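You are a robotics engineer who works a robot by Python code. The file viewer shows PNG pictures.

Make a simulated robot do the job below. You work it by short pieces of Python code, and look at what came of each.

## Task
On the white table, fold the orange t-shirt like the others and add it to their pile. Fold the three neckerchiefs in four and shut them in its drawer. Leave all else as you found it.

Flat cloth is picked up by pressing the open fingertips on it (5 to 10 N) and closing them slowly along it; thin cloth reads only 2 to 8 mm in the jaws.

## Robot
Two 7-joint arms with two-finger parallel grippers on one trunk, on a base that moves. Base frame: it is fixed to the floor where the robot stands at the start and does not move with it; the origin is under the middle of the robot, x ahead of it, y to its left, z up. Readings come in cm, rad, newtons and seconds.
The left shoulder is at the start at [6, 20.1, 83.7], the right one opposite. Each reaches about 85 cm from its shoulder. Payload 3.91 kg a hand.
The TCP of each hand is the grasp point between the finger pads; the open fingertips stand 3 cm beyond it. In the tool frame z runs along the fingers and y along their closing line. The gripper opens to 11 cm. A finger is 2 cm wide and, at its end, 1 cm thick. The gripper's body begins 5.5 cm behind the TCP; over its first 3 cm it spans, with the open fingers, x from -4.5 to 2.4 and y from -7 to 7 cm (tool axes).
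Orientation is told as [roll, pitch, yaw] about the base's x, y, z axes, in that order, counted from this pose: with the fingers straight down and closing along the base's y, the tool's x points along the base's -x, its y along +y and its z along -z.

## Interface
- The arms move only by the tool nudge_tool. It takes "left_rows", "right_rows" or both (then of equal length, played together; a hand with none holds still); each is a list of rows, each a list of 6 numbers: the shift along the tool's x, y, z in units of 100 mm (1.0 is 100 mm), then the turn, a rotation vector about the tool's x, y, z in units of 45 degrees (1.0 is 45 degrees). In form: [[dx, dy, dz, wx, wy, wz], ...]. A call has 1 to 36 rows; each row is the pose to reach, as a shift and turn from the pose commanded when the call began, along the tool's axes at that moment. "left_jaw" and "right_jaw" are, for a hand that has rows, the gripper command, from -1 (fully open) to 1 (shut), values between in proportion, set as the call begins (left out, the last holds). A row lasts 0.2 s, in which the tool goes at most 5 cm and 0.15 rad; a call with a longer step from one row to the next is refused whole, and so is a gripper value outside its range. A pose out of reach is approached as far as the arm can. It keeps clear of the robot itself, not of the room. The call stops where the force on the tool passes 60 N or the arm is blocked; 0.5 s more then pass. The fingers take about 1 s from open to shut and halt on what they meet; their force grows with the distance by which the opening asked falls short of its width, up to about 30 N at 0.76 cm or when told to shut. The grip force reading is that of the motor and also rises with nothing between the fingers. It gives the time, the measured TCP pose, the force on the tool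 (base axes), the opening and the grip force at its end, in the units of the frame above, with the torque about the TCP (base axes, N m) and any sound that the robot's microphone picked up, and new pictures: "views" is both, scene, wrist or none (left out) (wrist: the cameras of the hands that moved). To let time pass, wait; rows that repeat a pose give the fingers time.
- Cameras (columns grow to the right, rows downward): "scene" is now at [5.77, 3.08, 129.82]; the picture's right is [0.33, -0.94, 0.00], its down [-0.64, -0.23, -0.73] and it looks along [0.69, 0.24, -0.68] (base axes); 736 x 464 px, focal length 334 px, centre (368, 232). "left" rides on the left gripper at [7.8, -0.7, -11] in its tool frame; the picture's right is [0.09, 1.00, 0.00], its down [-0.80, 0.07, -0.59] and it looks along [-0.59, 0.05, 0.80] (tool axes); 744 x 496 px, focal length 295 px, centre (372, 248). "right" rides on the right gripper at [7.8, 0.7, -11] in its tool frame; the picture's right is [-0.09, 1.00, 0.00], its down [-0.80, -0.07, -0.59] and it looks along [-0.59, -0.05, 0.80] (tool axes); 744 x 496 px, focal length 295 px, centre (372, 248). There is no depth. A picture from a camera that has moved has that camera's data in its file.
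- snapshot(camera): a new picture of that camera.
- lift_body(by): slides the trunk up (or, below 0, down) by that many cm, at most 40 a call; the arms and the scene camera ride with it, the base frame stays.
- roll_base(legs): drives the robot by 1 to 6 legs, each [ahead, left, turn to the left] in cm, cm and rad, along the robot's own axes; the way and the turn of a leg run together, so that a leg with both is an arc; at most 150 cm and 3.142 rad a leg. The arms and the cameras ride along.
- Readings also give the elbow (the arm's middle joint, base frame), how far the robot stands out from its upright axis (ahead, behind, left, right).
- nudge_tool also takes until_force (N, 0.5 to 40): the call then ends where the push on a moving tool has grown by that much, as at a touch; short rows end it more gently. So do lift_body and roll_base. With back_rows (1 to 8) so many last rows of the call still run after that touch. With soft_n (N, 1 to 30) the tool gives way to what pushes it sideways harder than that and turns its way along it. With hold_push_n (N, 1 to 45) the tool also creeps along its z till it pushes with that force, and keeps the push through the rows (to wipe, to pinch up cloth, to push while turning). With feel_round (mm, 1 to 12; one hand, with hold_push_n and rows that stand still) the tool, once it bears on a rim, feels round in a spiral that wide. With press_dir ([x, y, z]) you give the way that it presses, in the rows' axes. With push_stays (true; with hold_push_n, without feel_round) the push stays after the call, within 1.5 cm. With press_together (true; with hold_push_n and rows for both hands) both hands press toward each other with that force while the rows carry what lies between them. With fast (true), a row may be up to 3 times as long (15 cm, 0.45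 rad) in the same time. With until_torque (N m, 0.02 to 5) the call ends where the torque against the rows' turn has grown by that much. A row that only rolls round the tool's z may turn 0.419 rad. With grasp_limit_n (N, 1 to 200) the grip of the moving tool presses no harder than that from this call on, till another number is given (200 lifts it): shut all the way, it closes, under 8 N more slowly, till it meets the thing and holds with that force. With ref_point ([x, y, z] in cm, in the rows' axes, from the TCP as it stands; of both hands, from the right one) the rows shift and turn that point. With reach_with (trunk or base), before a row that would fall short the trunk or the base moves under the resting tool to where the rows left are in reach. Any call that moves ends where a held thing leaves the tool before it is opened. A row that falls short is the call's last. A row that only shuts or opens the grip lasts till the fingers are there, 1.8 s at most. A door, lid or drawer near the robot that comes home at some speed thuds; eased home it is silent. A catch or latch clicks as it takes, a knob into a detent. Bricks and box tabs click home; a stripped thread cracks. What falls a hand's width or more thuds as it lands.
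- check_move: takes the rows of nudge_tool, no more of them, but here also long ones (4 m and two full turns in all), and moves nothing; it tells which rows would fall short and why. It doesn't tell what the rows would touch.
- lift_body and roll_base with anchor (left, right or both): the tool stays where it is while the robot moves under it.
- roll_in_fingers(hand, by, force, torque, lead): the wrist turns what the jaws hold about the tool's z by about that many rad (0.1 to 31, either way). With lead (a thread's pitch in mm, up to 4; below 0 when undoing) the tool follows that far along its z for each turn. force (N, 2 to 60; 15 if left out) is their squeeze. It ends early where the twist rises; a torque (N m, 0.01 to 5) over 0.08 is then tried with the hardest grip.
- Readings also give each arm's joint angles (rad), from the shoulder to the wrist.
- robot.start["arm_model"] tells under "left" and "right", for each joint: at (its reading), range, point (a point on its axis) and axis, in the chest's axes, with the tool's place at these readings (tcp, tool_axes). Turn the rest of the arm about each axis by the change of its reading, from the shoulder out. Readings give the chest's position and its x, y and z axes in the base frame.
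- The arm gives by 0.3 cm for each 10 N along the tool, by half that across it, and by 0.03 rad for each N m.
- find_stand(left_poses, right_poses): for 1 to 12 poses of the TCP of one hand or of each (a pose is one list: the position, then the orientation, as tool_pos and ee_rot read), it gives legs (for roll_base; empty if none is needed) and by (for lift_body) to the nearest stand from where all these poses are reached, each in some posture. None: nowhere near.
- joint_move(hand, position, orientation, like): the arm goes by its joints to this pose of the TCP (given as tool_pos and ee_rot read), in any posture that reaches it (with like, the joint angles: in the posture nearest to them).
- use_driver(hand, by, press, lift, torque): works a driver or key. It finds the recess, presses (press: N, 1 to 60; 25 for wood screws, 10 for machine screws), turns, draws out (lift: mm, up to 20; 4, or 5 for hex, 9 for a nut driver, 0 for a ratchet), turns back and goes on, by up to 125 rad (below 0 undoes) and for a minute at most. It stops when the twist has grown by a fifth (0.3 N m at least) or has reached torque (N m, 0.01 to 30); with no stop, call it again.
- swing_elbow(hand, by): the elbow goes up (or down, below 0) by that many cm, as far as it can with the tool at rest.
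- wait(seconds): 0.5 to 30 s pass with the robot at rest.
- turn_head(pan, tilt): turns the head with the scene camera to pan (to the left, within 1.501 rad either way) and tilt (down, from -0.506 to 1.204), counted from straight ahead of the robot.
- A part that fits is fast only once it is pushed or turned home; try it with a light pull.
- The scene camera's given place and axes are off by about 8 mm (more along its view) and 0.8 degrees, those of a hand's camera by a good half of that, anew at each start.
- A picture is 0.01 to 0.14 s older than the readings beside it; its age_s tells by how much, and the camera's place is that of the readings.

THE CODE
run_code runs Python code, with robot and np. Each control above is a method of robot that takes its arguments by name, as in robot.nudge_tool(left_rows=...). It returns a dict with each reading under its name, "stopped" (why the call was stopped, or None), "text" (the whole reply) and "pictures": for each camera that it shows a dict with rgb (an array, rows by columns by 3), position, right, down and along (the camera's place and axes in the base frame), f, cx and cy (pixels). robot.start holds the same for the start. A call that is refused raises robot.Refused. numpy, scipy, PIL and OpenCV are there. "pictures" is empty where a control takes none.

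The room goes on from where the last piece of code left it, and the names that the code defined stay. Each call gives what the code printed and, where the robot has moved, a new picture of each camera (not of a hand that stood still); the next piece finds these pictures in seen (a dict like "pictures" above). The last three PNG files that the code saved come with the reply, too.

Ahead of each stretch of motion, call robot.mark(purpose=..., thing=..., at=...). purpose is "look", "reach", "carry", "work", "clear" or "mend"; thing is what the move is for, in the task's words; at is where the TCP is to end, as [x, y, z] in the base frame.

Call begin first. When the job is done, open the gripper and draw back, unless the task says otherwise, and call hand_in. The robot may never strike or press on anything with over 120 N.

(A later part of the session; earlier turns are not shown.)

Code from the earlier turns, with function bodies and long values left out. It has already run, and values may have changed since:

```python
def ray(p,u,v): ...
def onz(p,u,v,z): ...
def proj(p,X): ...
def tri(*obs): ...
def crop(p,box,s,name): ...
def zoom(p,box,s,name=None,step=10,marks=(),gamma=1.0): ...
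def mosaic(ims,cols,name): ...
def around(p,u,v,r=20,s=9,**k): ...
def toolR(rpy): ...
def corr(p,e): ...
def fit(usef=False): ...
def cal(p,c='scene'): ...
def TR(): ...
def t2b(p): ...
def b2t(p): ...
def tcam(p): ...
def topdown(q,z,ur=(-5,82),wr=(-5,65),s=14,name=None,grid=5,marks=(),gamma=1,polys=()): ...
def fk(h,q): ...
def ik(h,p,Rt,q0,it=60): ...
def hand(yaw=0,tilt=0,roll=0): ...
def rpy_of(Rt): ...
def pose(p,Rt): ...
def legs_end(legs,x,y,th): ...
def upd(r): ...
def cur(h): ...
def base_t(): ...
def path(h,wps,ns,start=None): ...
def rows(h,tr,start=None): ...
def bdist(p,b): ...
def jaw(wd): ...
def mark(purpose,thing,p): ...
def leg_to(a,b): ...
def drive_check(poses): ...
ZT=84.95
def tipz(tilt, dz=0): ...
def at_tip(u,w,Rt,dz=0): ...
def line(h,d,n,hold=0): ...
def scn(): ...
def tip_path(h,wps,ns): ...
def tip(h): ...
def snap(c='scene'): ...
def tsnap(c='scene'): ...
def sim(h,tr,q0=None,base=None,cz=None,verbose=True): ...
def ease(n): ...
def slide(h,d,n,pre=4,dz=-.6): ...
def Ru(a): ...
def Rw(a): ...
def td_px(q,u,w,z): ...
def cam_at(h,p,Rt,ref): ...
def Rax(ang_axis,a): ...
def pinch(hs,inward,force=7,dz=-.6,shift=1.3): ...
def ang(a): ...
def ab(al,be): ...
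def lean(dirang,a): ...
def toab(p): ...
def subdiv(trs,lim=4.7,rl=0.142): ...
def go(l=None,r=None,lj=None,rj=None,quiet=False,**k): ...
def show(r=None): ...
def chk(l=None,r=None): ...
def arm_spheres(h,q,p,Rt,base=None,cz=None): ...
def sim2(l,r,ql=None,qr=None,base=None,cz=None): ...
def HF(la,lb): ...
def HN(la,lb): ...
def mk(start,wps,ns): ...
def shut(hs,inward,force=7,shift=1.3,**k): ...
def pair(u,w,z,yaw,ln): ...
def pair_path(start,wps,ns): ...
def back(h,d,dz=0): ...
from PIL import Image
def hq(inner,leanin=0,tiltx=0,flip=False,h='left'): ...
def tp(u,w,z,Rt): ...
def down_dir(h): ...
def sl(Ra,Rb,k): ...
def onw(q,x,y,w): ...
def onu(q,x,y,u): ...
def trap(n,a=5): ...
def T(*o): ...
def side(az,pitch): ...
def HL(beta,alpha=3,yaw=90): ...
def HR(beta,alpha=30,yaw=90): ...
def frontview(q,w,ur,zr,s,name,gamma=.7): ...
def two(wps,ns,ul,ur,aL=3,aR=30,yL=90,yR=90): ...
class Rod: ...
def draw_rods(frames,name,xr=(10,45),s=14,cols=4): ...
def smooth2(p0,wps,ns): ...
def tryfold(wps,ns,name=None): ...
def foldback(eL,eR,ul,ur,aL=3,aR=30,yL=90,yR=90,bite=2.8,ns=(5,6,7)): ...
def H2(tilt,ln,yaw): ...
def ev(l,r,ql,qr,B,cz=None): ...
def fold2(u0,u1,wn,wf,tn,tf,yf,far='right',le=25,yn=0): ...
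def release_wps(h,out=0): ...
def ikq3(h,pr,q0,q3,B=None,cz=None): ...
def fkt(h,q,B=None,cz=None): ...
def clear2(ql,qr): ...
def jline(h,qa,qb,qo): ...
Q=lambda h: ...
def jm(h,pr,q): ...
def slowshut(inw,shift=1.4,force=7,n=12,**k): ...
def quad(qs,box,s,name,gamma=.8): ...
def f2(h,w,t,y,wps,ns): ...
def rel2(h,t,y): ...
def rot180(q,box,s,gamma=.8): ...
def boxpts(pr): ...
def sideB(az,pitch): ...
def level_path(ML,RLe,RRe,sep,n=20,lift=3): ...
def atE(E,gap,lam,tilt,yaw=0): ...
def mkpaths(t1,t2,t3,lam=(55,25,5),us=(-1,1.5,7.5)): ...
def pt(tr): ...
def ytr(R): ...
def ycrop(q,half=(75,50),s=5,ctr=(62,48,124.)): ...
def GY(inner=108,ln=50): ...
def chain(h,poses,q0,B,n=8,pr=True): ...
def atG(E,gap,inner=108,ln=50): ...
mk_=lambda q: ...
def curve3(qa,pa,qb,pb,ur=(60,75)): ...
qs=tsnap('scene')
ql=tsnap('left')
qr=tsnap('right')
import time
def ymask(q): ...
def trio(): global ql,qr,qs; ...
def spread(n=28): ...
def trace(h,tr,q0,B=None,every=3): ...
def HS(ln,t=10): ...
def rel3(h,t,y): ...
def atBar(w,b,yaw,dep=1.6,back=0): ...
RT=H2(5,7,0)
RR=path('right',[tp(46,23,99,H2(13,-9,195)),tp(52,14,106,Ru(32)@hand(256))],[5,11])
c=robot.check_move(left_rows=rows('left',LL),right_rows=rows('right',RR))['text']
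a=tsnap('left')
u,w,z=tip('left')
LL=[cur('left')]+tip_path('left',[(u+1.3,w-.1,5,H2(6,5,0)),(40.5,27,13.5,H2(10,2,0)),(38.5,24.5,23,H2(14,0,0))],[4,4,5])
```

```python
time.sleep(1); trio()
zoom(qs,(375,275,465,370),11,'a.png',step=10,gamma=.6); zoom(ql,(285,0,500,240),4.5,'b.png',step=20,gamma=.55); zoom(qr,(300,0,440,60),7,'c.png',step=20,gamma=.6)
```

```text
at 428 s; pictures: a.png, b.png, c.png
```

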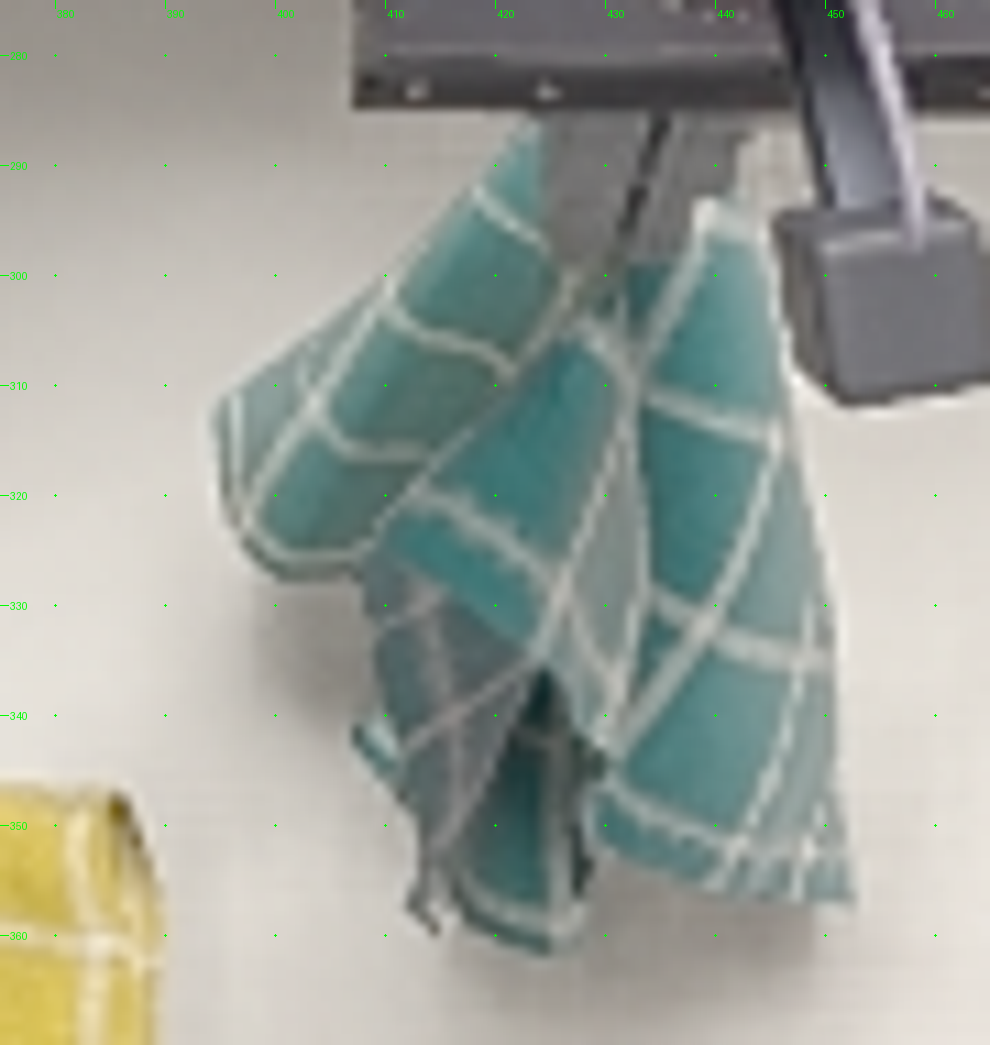

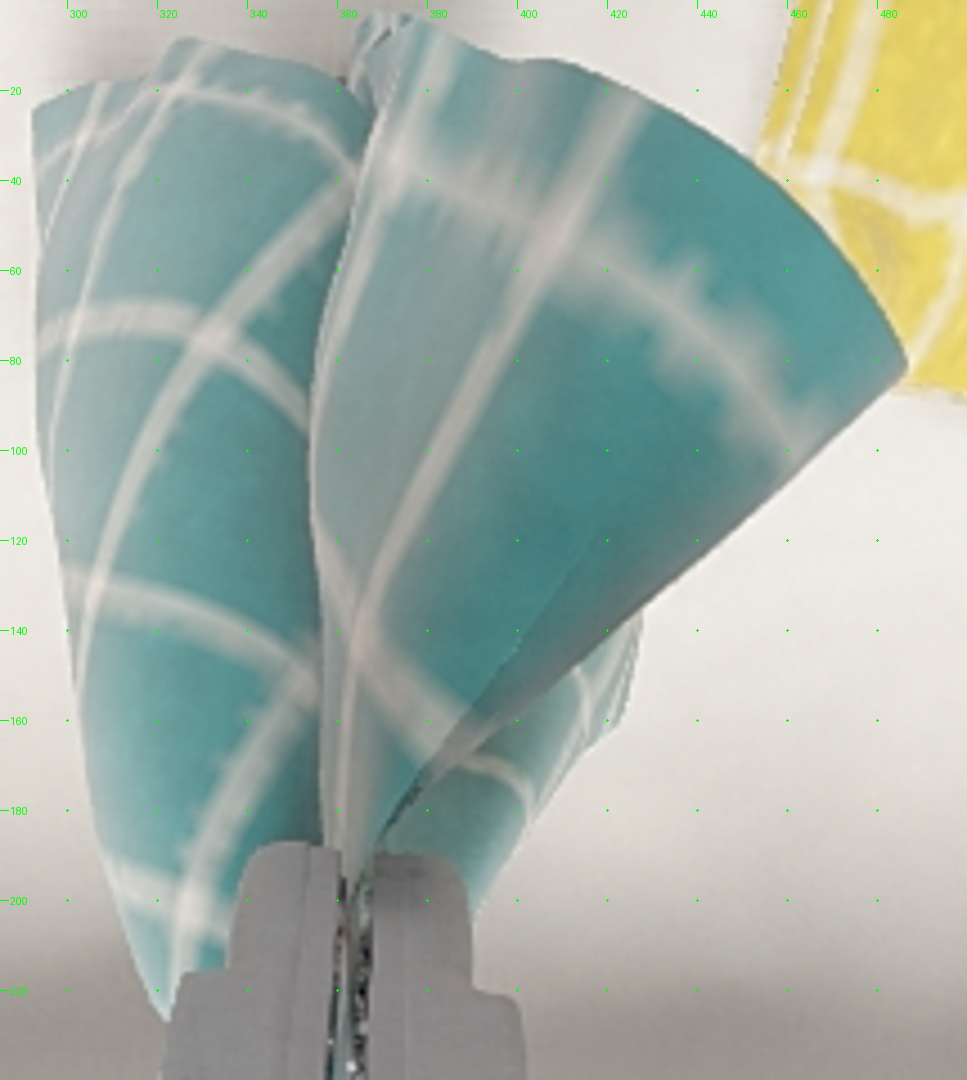

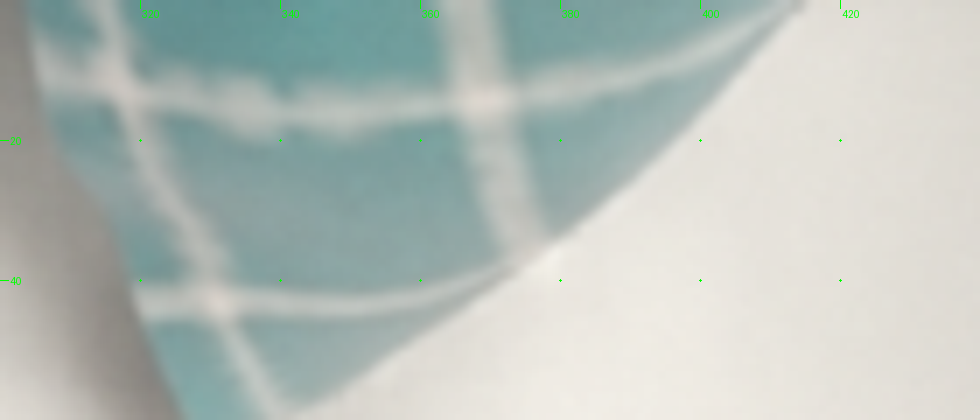

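```python
upd(robot.wait(seconds=1.5)); trio()
def tri3(bs,bl,br,H=640,g=.6):
    ims=[zoom(q,b,H/(b[3]-b[1]),None,step=10 if b[3]-b[1]<130 else 20,gamma=g) for q,b in((qs,bs),(ql,bl),(qr,br))]
    M=Image.new('RGB',(sum(i.width for i in ims),H)); x=0
    for i in ims: M.paste(i,(x,0)); x+=i.width
    return M
tri3((380,280,465,370),(280,0,500,240),(290,0,430,140)).save('a.png')
print([np.round(proj(qs,np.array([38.6,24.4,ZT+h]))) for h in (0,5,10,15)])
```

```text
[array([419., 354.]), array([421., 343.]), array([423., 331.]), array([426., 317.])]
at 431 s; pictures: scene, a.png
```

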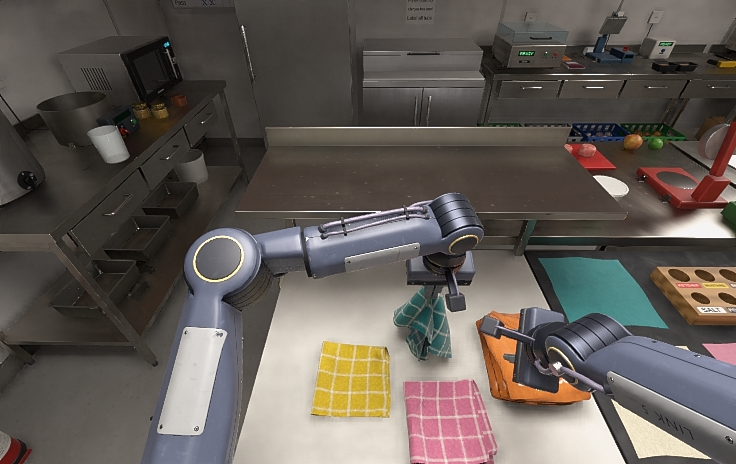

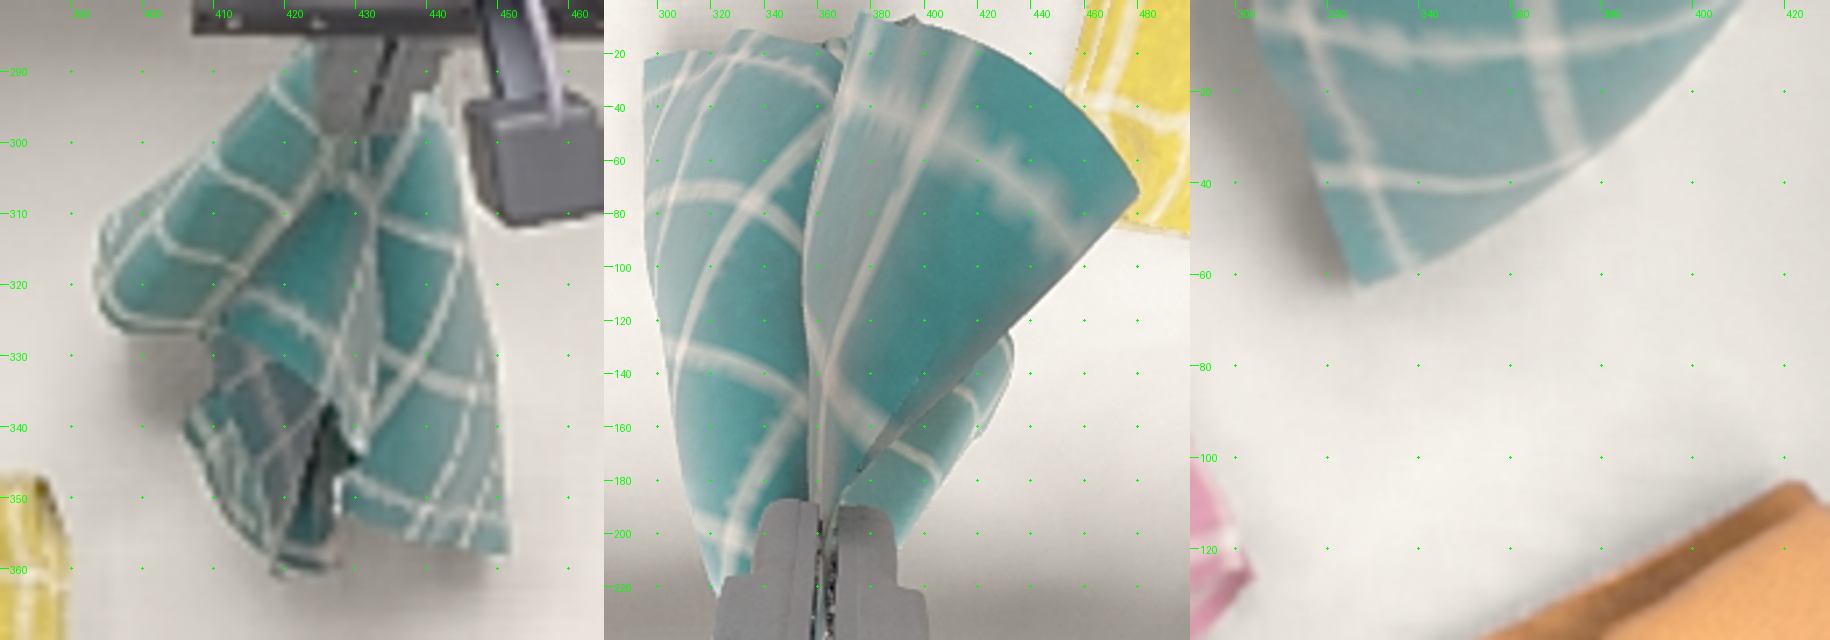

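```python
P0=T((qs,451.7,358),(ql,295,22),(qr,326.5,63.5))
zoom(qs,(420,305,460,365),16,'a.png',step=5,gamma=.6); zoom(ql,(285,0,375,150),6.5,'b.png',step=10,gamma=.55)
for px in [(329,39.5),(316,6),(367,12),(375,33),(412,0),(317,38)]:
    print(px,[(np.round(proj(qs,X)).tolist(),np.round(proj(ql,X)).tolist()) for X in [onz(qr,*px,ZT+h) for h in (7,9,11,13)]])
```

```text
[45.72 22.01 87.44] [[0.2, 0.0], [0.9, -0.5], [0.7, 0.3]]
(329, 39.5) [([448.0, 352.0], [306.0, 24.0]), ([451.0, 351.0], [300.0, 16.0]), ([453.0, 350.0], [292.0, 6.0]), ([455.0, 349.0], [283.0, -7.0])]
(316, 6) [([438.0, 352.0], [336.0, 26.0]), ([441.0, 351.0], [330.0, 18.0]), ([444.0, 350.0], [323.0, 8.0]), ([447.0, 349.0], [315.0, -5.0])]
(367, 12) [([442.0, 335.0], [318.0, 83.0]), ([445.0, 335.0], [313.0, 77.0]), ([447.0, 335.0], [307.0, 69.0]), ([450.0, 335.0], [299.0, 60.0])]
(375, 33) [([449.0, 335.0], [300.0, 84.0]), ([451.0, 335.0], [295.0, 78.0]), ([453.0, 334.0], [288.0, 70.0]), ([456.0, 334.0], [280.0, 61.0])]
(412, 0) [([441.0, 318.0], [316.0, 134.0]), ([443.0, 319.0], [312.0, 130.0]), ([446.0, 319.0], [306.0, 124.0]), ([449.0, 320.0], [299.0, 116.0])]
(317, 38) [([447.0, 356.0], [310.0, 9.0]), ([449.0, 355.0], [304.0, -0.0]), ([452.0, 353.0], [296.0, -11.0]), ([454.0, 352.0], [286.0, -24.0])]
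at 431 s; pictures: a.png, b.png
```

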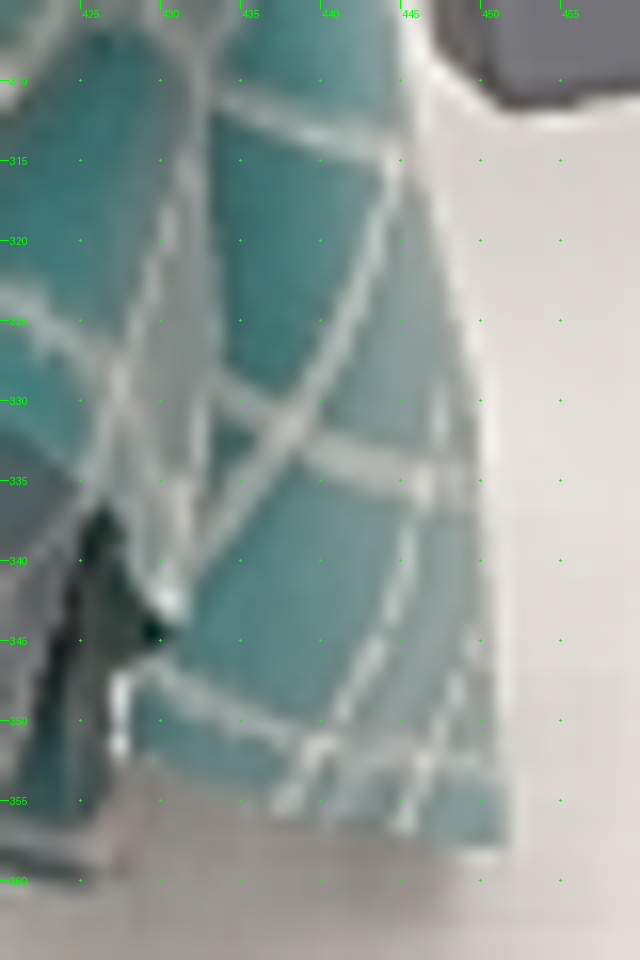

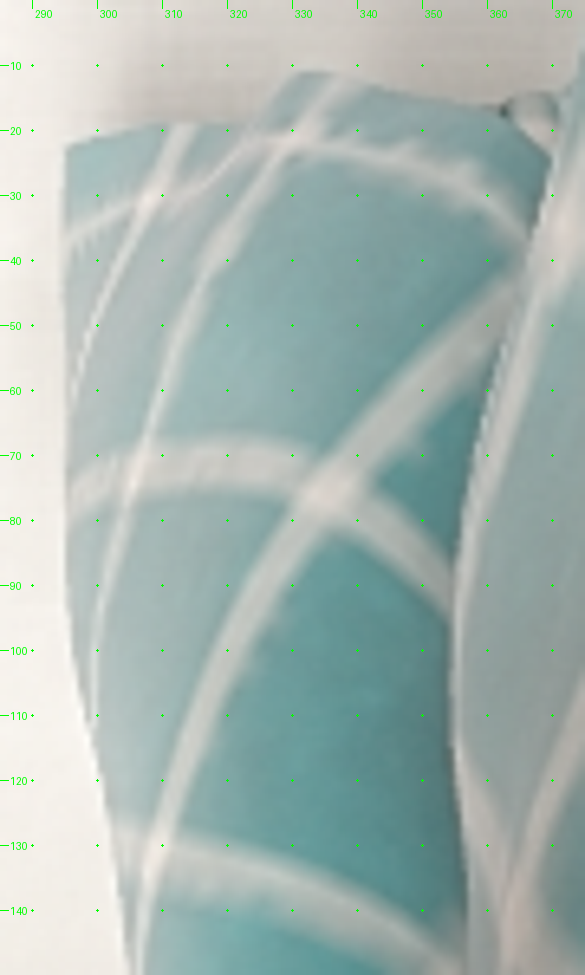

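```python
LL=tip_path('left',[(35,21,33,H2(16,0,0)),(24,17,38,H2(16,0,0)),(7,15,36,H2(14,0,0))],[4,4,8])
ql_,_=sim2(LL,[cur('right')]*len(LL)); trace('left',LL,Q('left'),every=5)
for yaw,q0 in((90,[-.3,1.1,.5,1.6,-1.1,.7,-.4]),(180,[-.3,1.1,.5,1.6,-1.1,.7,-2]),(0,[-.3,1.1,.5,1.6,-1.1,.7,1.1])):
    PR=tp(22.8,18.3,ZT+7,Ru(8)@hand(yaw)); q,e,el=ikq3('right',PR,q0,.5); print(yaw,q.round(2),round(e,2),el); jline('right',Q('right'),q,ql_)
    trace('right',[tp(22.8,18.3,ZT+1,Ru(8)@hand(yaw))]+[tp(22.8+20.3*k,18.3+9.7*k,ZT+1,Ru(8)@hand(yaw)) for k in np.linspace(0,1,8)],q,every=8)
```

```text
left ikerr 0.00 reach 41..53 dq 0.11 j6 1.62..1.77 {} q [ 0.91  0.64  1.89  1.76 -1.    1.76  0.94]
right ikerr 0.00 reach 25..25 dq 0.02 j6 -0.32..-0.32 {} q [ 0.91 -0.12  0.84  2.37  2.5  -0.32 -0.91]
arms (1.6, 'cam', 'cam', 0) j7 [ 0.94 -0.91] [ 1.31 -0.91]
   0 [-0.23  1.12  1.14  1.26 -1.33  1.62  1.31] [  8.  10. 130.] 0.0
   5 [-0.08  0.84  1.32  1.41 -1.16  1.77  1.29] [  1.   6. 136.] 0.0
   10 [ 0.45  0.62  1.61  1.65 -1.    1.75  1.13] [-11.  -2. 137.] 0.0
   15 [ 0.91  0.64  1.89  1.76 -1.    1.76  0.94] [-18.  -7. 134.] 0.0
90 [-0.23  0.99  0.5   1.74 -1.09  0.92 -0.17] 0.0 [ 47.   8. 133.]
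right lowest tip 7.0 arms 10.8 {} dq [-1.13  1.12 -0.35 -0.64 -3.6   1.24  0.73]
   0 [-0.24  1.11  0.41  1.73 -1.21  0.81 -0.09] [ 45.  10. 130.] 0.0
   8 [ 0.25  0.97  0.42  1.64 -1.13  0.78 -0.7 ] [ 60.   8. 129.] 0.0
180 [-0.23  0.99  0.5   1.74 -1.09  0.92 -1.74] 0.0 [ 47.   8. 133.]
right lowest tip 7.0 arms 10.8 {} dq [-1.13  1.12 -0.35 -0.64 -3.6   1.24 -0.84]
   0 [-0.24  1.11  0.41  1.73 -1.21  0.81 -1.66] [ 45.  10. 130.] 0.0
   8 [ 0.25  0.97  0.42  1.64 -1.13  0.78 -2.27] [ 60.   8. 129.] 0.0
0 [-0.23  0.99  0.5   1.74 -1.09  0.92  1.4 ] 0.0 [ 47.   8. 133.]
right lowest tip 7.0 arms 10.8 {} dq [-1.13  1.12 -0.35 -0.64 -3.6   1.24  2.3 ]
   0 [-0.24  1.11  0.41  1.73 -1.21  0.81  1.48] [ 45.  10. 130.] 0.0
   8 [ 0.25  0.97  0.42  1.64 -1.13  0.78  0.87] [ 60.   8. 129.] 0.0
at 431 s; pictures: none, as the robot has not moved
```

```python
LL=tip_path('left',[(34.5,22,32.5,H2(16,0,0)),(23,17.5,38,H2(16,0,0)),(6,15,36,H2(14,0,0))],[5,5,9])
mark('mend','teal neckerchief (came unfolded)',LL[-1][0])
go(LL,None)
PR=tp(22.8,18.3,ZT+7,Ru(8)@hand(90)); q,e,el=ikq3('right',PR,[-.3,1.1,.5,1.6,-1.1,.7,-.4],.5)
mark('reach','yellow neckerchief',PR[0])
jm('right',PR,q); show()
trio(); zoom(qs,(200,250,420,440),5,'a.png',step=20,gamma=.7)
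```

```text
left tip [ 5.87 14.87 35.93] ytr [ 0. 14. -0.] F [ 0.3 -0.  -0.3] jaw 0.18 18.0 elb [-18. -10. 135.] q [ 1.03  0.56  1.9   1.77 -0.94  1.69  0.85]
right tip [51.73 13.95 21.17] ytr [-102.   -7.   31.] F [-0.1  0.   0.4] jaw 2.63 0.1 elb [ 55. -22. 146.] q [ 0.89 -0.13  0.84  2.37  2.52 -0.33 -0.91]
t 435.3 base [ 26.617 -25.138   1.568] chest z 113.61
left tip [ 5.76 14.91 35.94] ytr [ 0. 14. -0.] F [0.  0.  0.1] jaw 0.18 17.7 elb [-17. -10. 135.] q [ 1.04  0.56  1.91  1.77 -0.94  1.69  0.85]
right tip [22.82 18.32  7.  ] ytr [90. -0. -8.] F [0.2 0.  0.4] jaw 2.63 0.0 elb [ 47.   8. 133.] q [-0.23  0.99  0.51  1.74 -1.09  0.93 -0.16]
t 441.2 base [ 26.617 -25.138   1.568] chest z 113.6
at 441 s; pictures: scene, right, left, a.png
```

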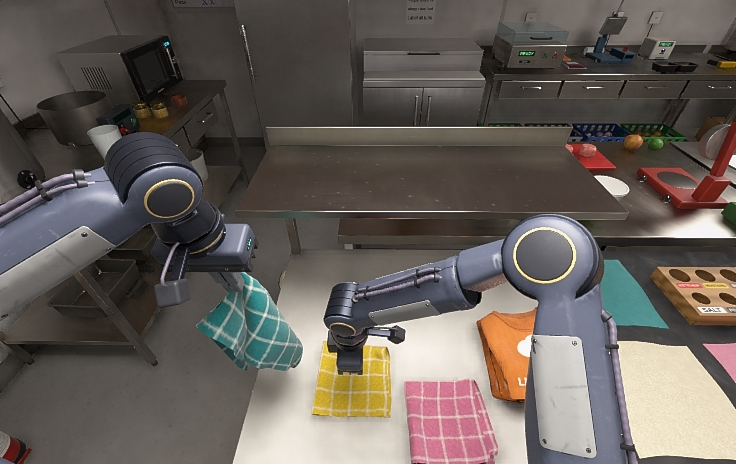

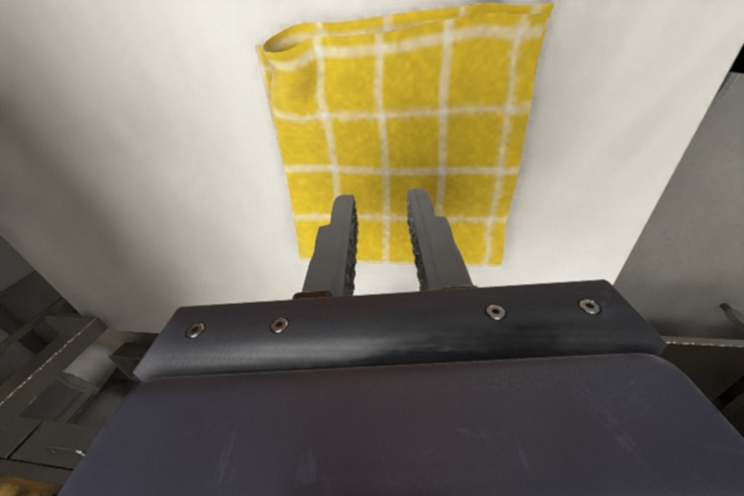

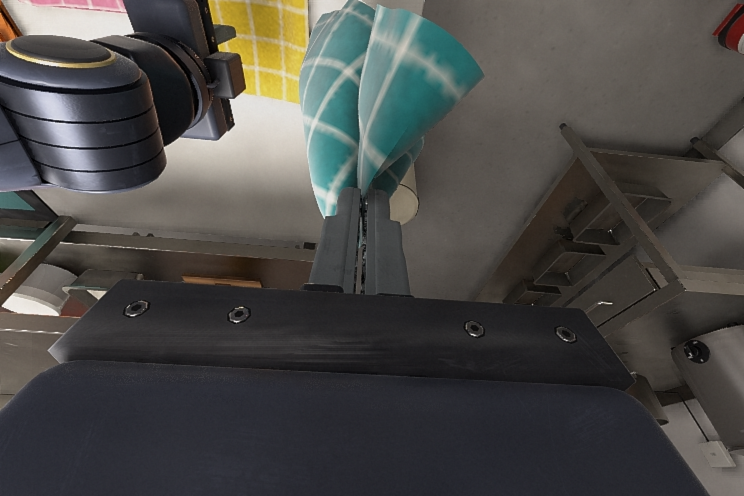

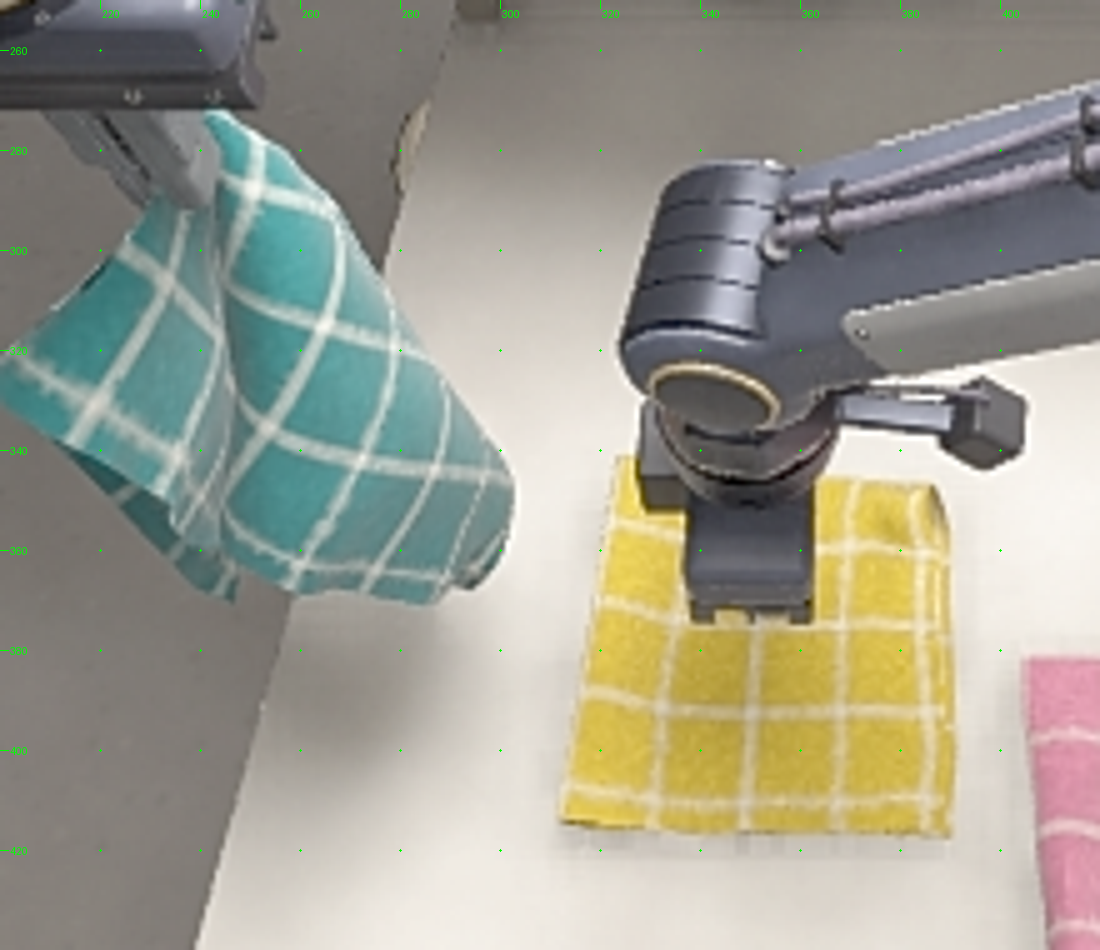

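```python
Rv=hand(90)
go(tip_path('right',[(22.6,18.3,3.8,Rv),(22.6,18.3,1.7,Rv)],[3,2]),None,quiet=True) if False else None
go(None,tip_path('right',[(22.6,18.3,3.8,Rv),(22.6,18.3,1.7,Rv)],[3,2]),rj=jaw(8),quiet=True)
RR=slide('right',[0,-13,0],10,pre=4,dz=-.9)
mark('carry','yellow neckerchief',RR[-1][0])
go(None,RR,hold_push_n=4,press_dir=down_dir('right'))
trio(); zoom(qs,(180,250,420,464),4.5,'a.png',step=20,gamma=.7)
```

```text
left tip [ 5.75 14.9  35.94] ytr [ 0. 14. -0.] F [ 0.2 -0.2  0. ] jaw 0.18 18.0 elb [-17. -10. 135.] q [ 1.04  0.56  1.9   1.77 -0.94  1.69  0.85]
right tip [22.53  5.35  0.31] ytr [90.  0. -0.] F [0.3 1.7 4.7] jaw 7.99 0.0 elb [ 43.   8. 132.] q [-0.37  1.07  0.4   2.01 -1.16  0.7   0.17]
t 445.8 base [ 26.617 -25.138   1.568] chest z 113.6
at 446 s; pictures: scene, right, a.png
```

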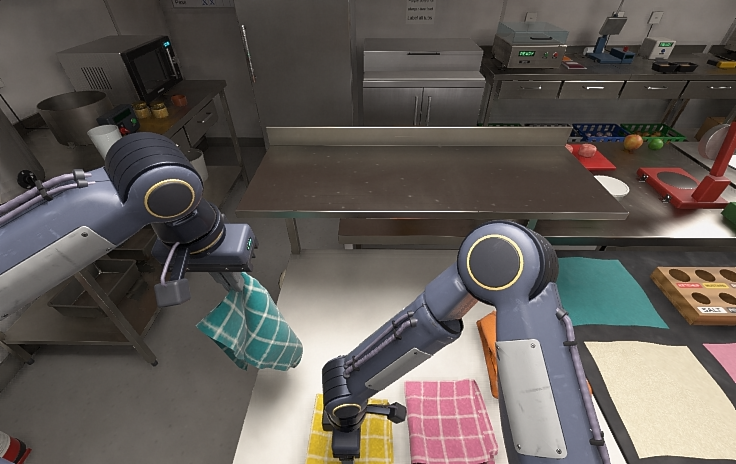

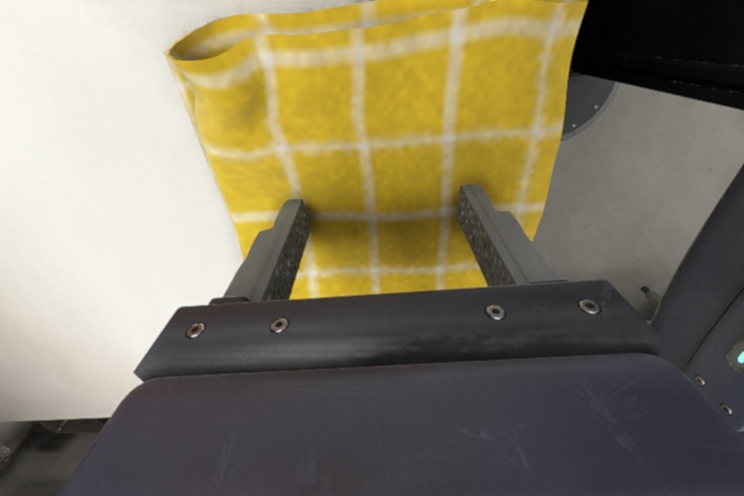

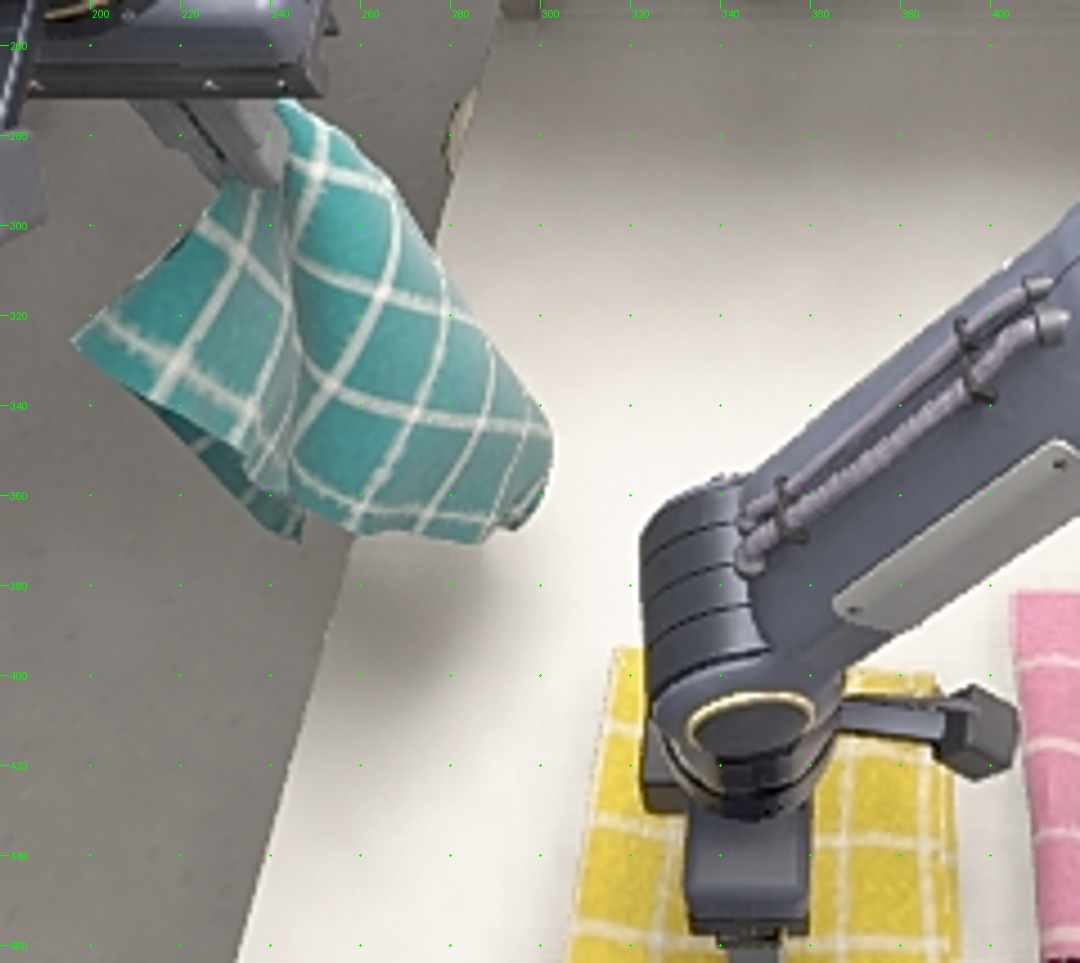

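```python
RR=tip_path('right',[(22.6,5.4,3.5,Rv),(33,6,17,HR(10,50,90))],[2,8])
sim2([cur('left')]*len(RR),RR)
mark('clear','yellow neckerchief',RR[-1][0])
go(None,RR,rj=jaw(2.6))
trio(); c=np.round(proj(qr,np.array([6,15,ZT+26]))).astype(int); print(c)
zoom(qr,(max(0,c[0]-130),max(0,c[1]-130),c[0]+130,c[1]+130),4,'a.png',step=20,gamma=.6)
```

```text
left ikerr 0.00 reach 41..41 dq 0.02 j6 1.69..1.69 {} q [ 1.02  0.57  1.88  1.76 -0.94  1.69  0.85]
right ikerr 0.00 reach 23..35 dq 0.35 j6 0.29..0.78 {} q [ 1.24  0.88  1.42  2.41 -0.76  0.51 -0.98]
arms (15.2, 'bo', 'fo', 1) j7 [ 0.85 -0.98] [0.85 0.12]
left tip [ 5.88 14.89 35.97] ytr [ 0. 14. -0.] F [-0.3 -0.3 -0.1] jaw 0.18 17.9 elb [-18. -10. 135.] q [ 1.04  0.56  1.9   1.77 -0.94  1.69  0.85]
right tip [33.12  5.89 16.86] ytr [101.  49. -15.] F [0.  0.5 0.8] jaw 2.59 0.0 elb [ 77. -11. 128.] q [ 1.22  0.81  1.38  2.43 -0.68  0.45 -1.04]
t 448.8 base [ 26.613 -25.147   1.568] chest z 113.65
[319 301]
at 449 s; pictures: scene, right, a.png
```

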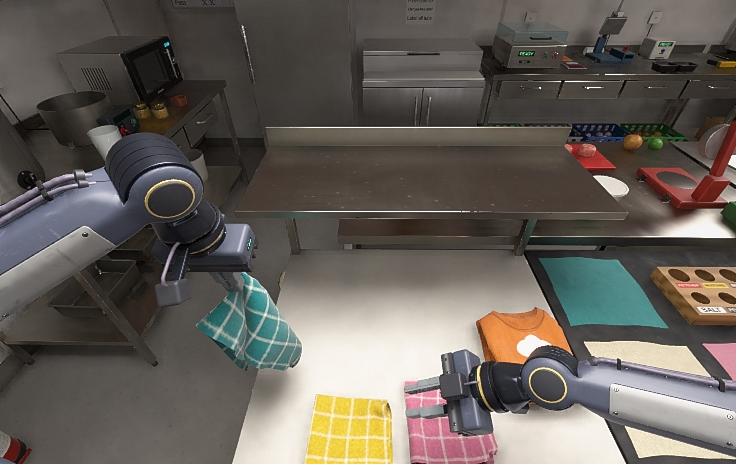

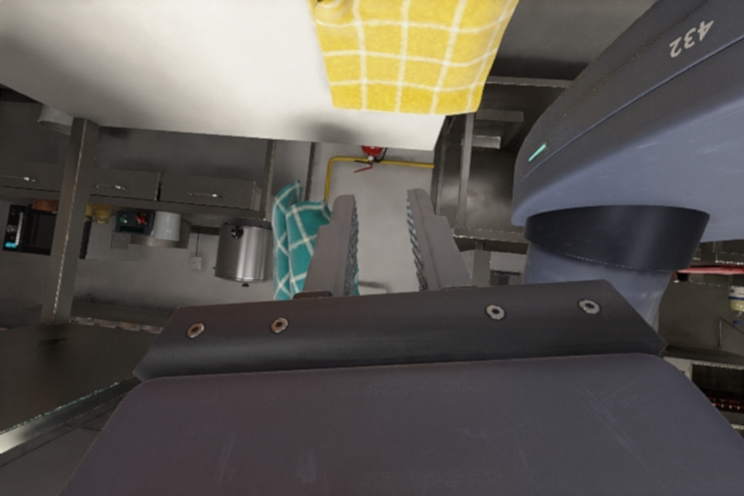

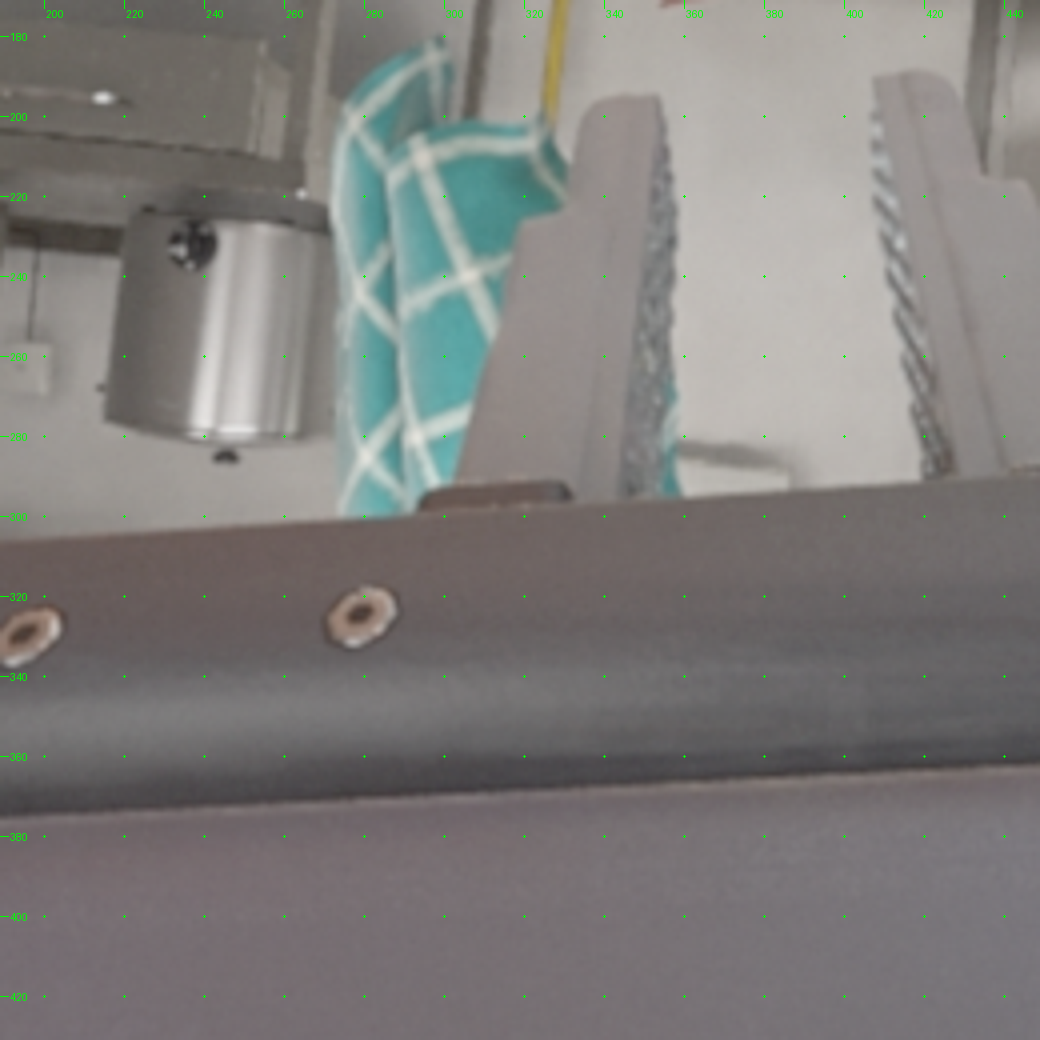

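```python
tl=tip('left')
for px in [(298,180),(324,201),(288,210),(273,205)]:
    print(px,[((onu(qr,*px,u)-[0,0,ZT]).round(1).tolist(),round(float(np.linalg.norm(onu(qr,*px,u)-[0,0,ZT]-tl)),1),np.round(proj(qs,onu(qr,*px,u))).tolist(),np.round(proj(ql,onu(qr,*px,u))).tolist()) for u in (2,6,10)])
zoom(qs,(190,265,310,385),8,'a.png',step=10,gamma=.55); zoom(ql,(290,0,500,240),4,'b.png',step=20,gamma=.6)
```

```text
(298, 180) [([2.0, 21.7, 7.4], 29.6, [262.0, 346.0], [400.0, 98.0]), ([6.0, 20.3, 8.5], 28.0, [277.0, 349.0], [371.0, 87.0]), ([10.0, 18.8, 9.6], 27.0, [293.0, 353.0], [338.0, 75.0])]
(324, 201) [([2.0, 17.0, 10.5], 25.9, [253.0, 358.0], [408.0, 68.0]), ([6.0, 16.0, 11.3], 24.7, [270.0, 361.0], [374.0, 56.0]), ([10.0, 14.9, 12.1], 24.2, [288.0, 364.0], [335.0, 43.0])]
(288, 210) [([2.0, 22.7, 12.5], 25.1, [258.0, 329.0], [401.0, 125.0]), ([6.0, 21.2, 13.1], 23.7, [274.0, 334.0], [369.0, 113.0]), ([10.0, 19.7, 13.8], 23.1, [291.0, 338.0], [334.0, 98.0])]
(273, 205) [([2.0, 25.3, 11.9], 26.5, [262.0, 321.0], [397.0, 142.0]), ([6.0, 23.6, 12.6], 25.0, [277.0, 326.0], [368.0, 129.0]), ([10.0, 21.9, 13.3], 24.1, [293.0, 331.0], [335.0, 115.0])]
at 449 s; pictures: a.png, b.png
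```

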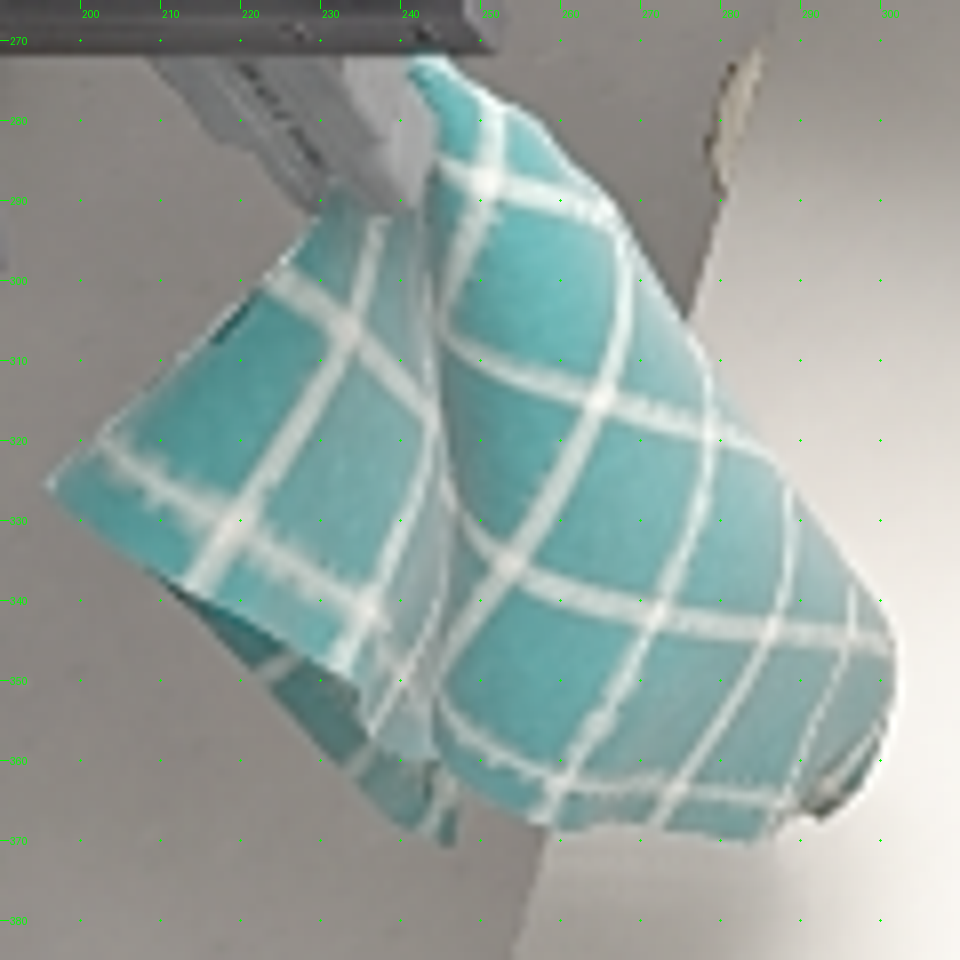

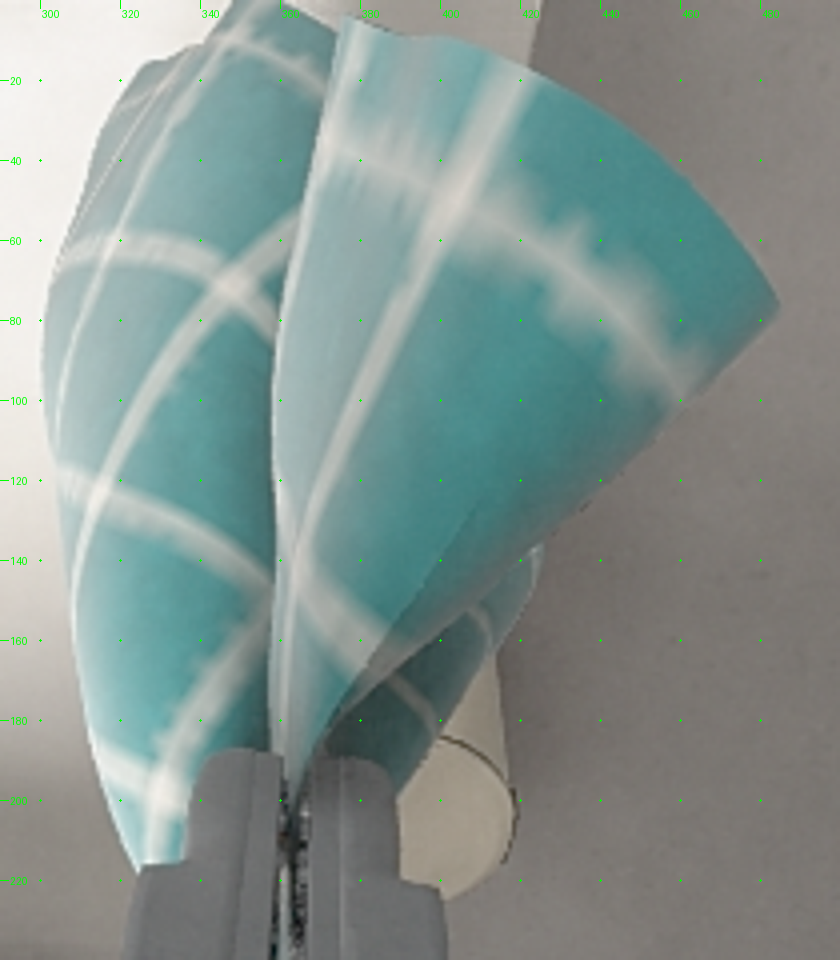

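```python
LL=tip_path('left',[(8.5,21.5,29,H2(15,0,0)),(16.5,24.5,19.5,H2(15,-8,0)),(27.5,25.5,10,H2(15,-18,0)),(37,25.5,4,H2(15,-25,0))],[5,5,6,6])
RR=tip_path('right',[(52,2,20,HR(14,30,90))],[12]); RR+= [RR[-1]]*(len(LL)-len(RR))
sim2(LL,RR)
c=robot.check_move(left_rows=rows('left',LL),right_rows=rows('right',RR))['text']; print(c[:300])
if 'every row' in c:
    mark('mend','teal neckerchief (lay it out)',LL[-1][0])
    go(LL,RR)
    trio(); topdown(qs,ZT,(-2,58),(5,45),20,'a.png',gamma=.7)
```

```text
left ikerr 0.00 reach 41..56 dq 0.11 j6 1.49..1.65 {} q [-0.36  1.55  0.82  1.08 -1.58  1.64  1.31]
right ikerr 0.00 reach 23..26 dq 0.10 j6 0.52..1.11 {} q [ 2.09  0.84  2.05  2.32 -0.63  1.11 -1.39]
arms (11.4, 'wr', 'bo', 21) j7 [ 0.85 -1.39] [ 1.36 -1.09]
every row is in reach
left tip [36.97 25.62  3.9 ] ytr [-6. 14. 26.] F [ 0.2 -0.1 -0.2] jaw 0.18 18.4 elb [ 17.  13. 119.] q [-0.35  1.53  0.81  1.1  -1.58  1.63  1.33]
right tip [51.97  2.13 19.93] ytr [ 98.  29. -16.] F [0.1 0.4 0.4] jaw 2.59 0.1 elb [ 76. -32. 127.] q [ 2.08  0.84  2.05  2.33 -0.62  1.1  -1.38]
t 455.0 base [ 26.617 -25.138   1.568] chest z 113.64
at 455 s; pictures: scene, right, left, a.png
```

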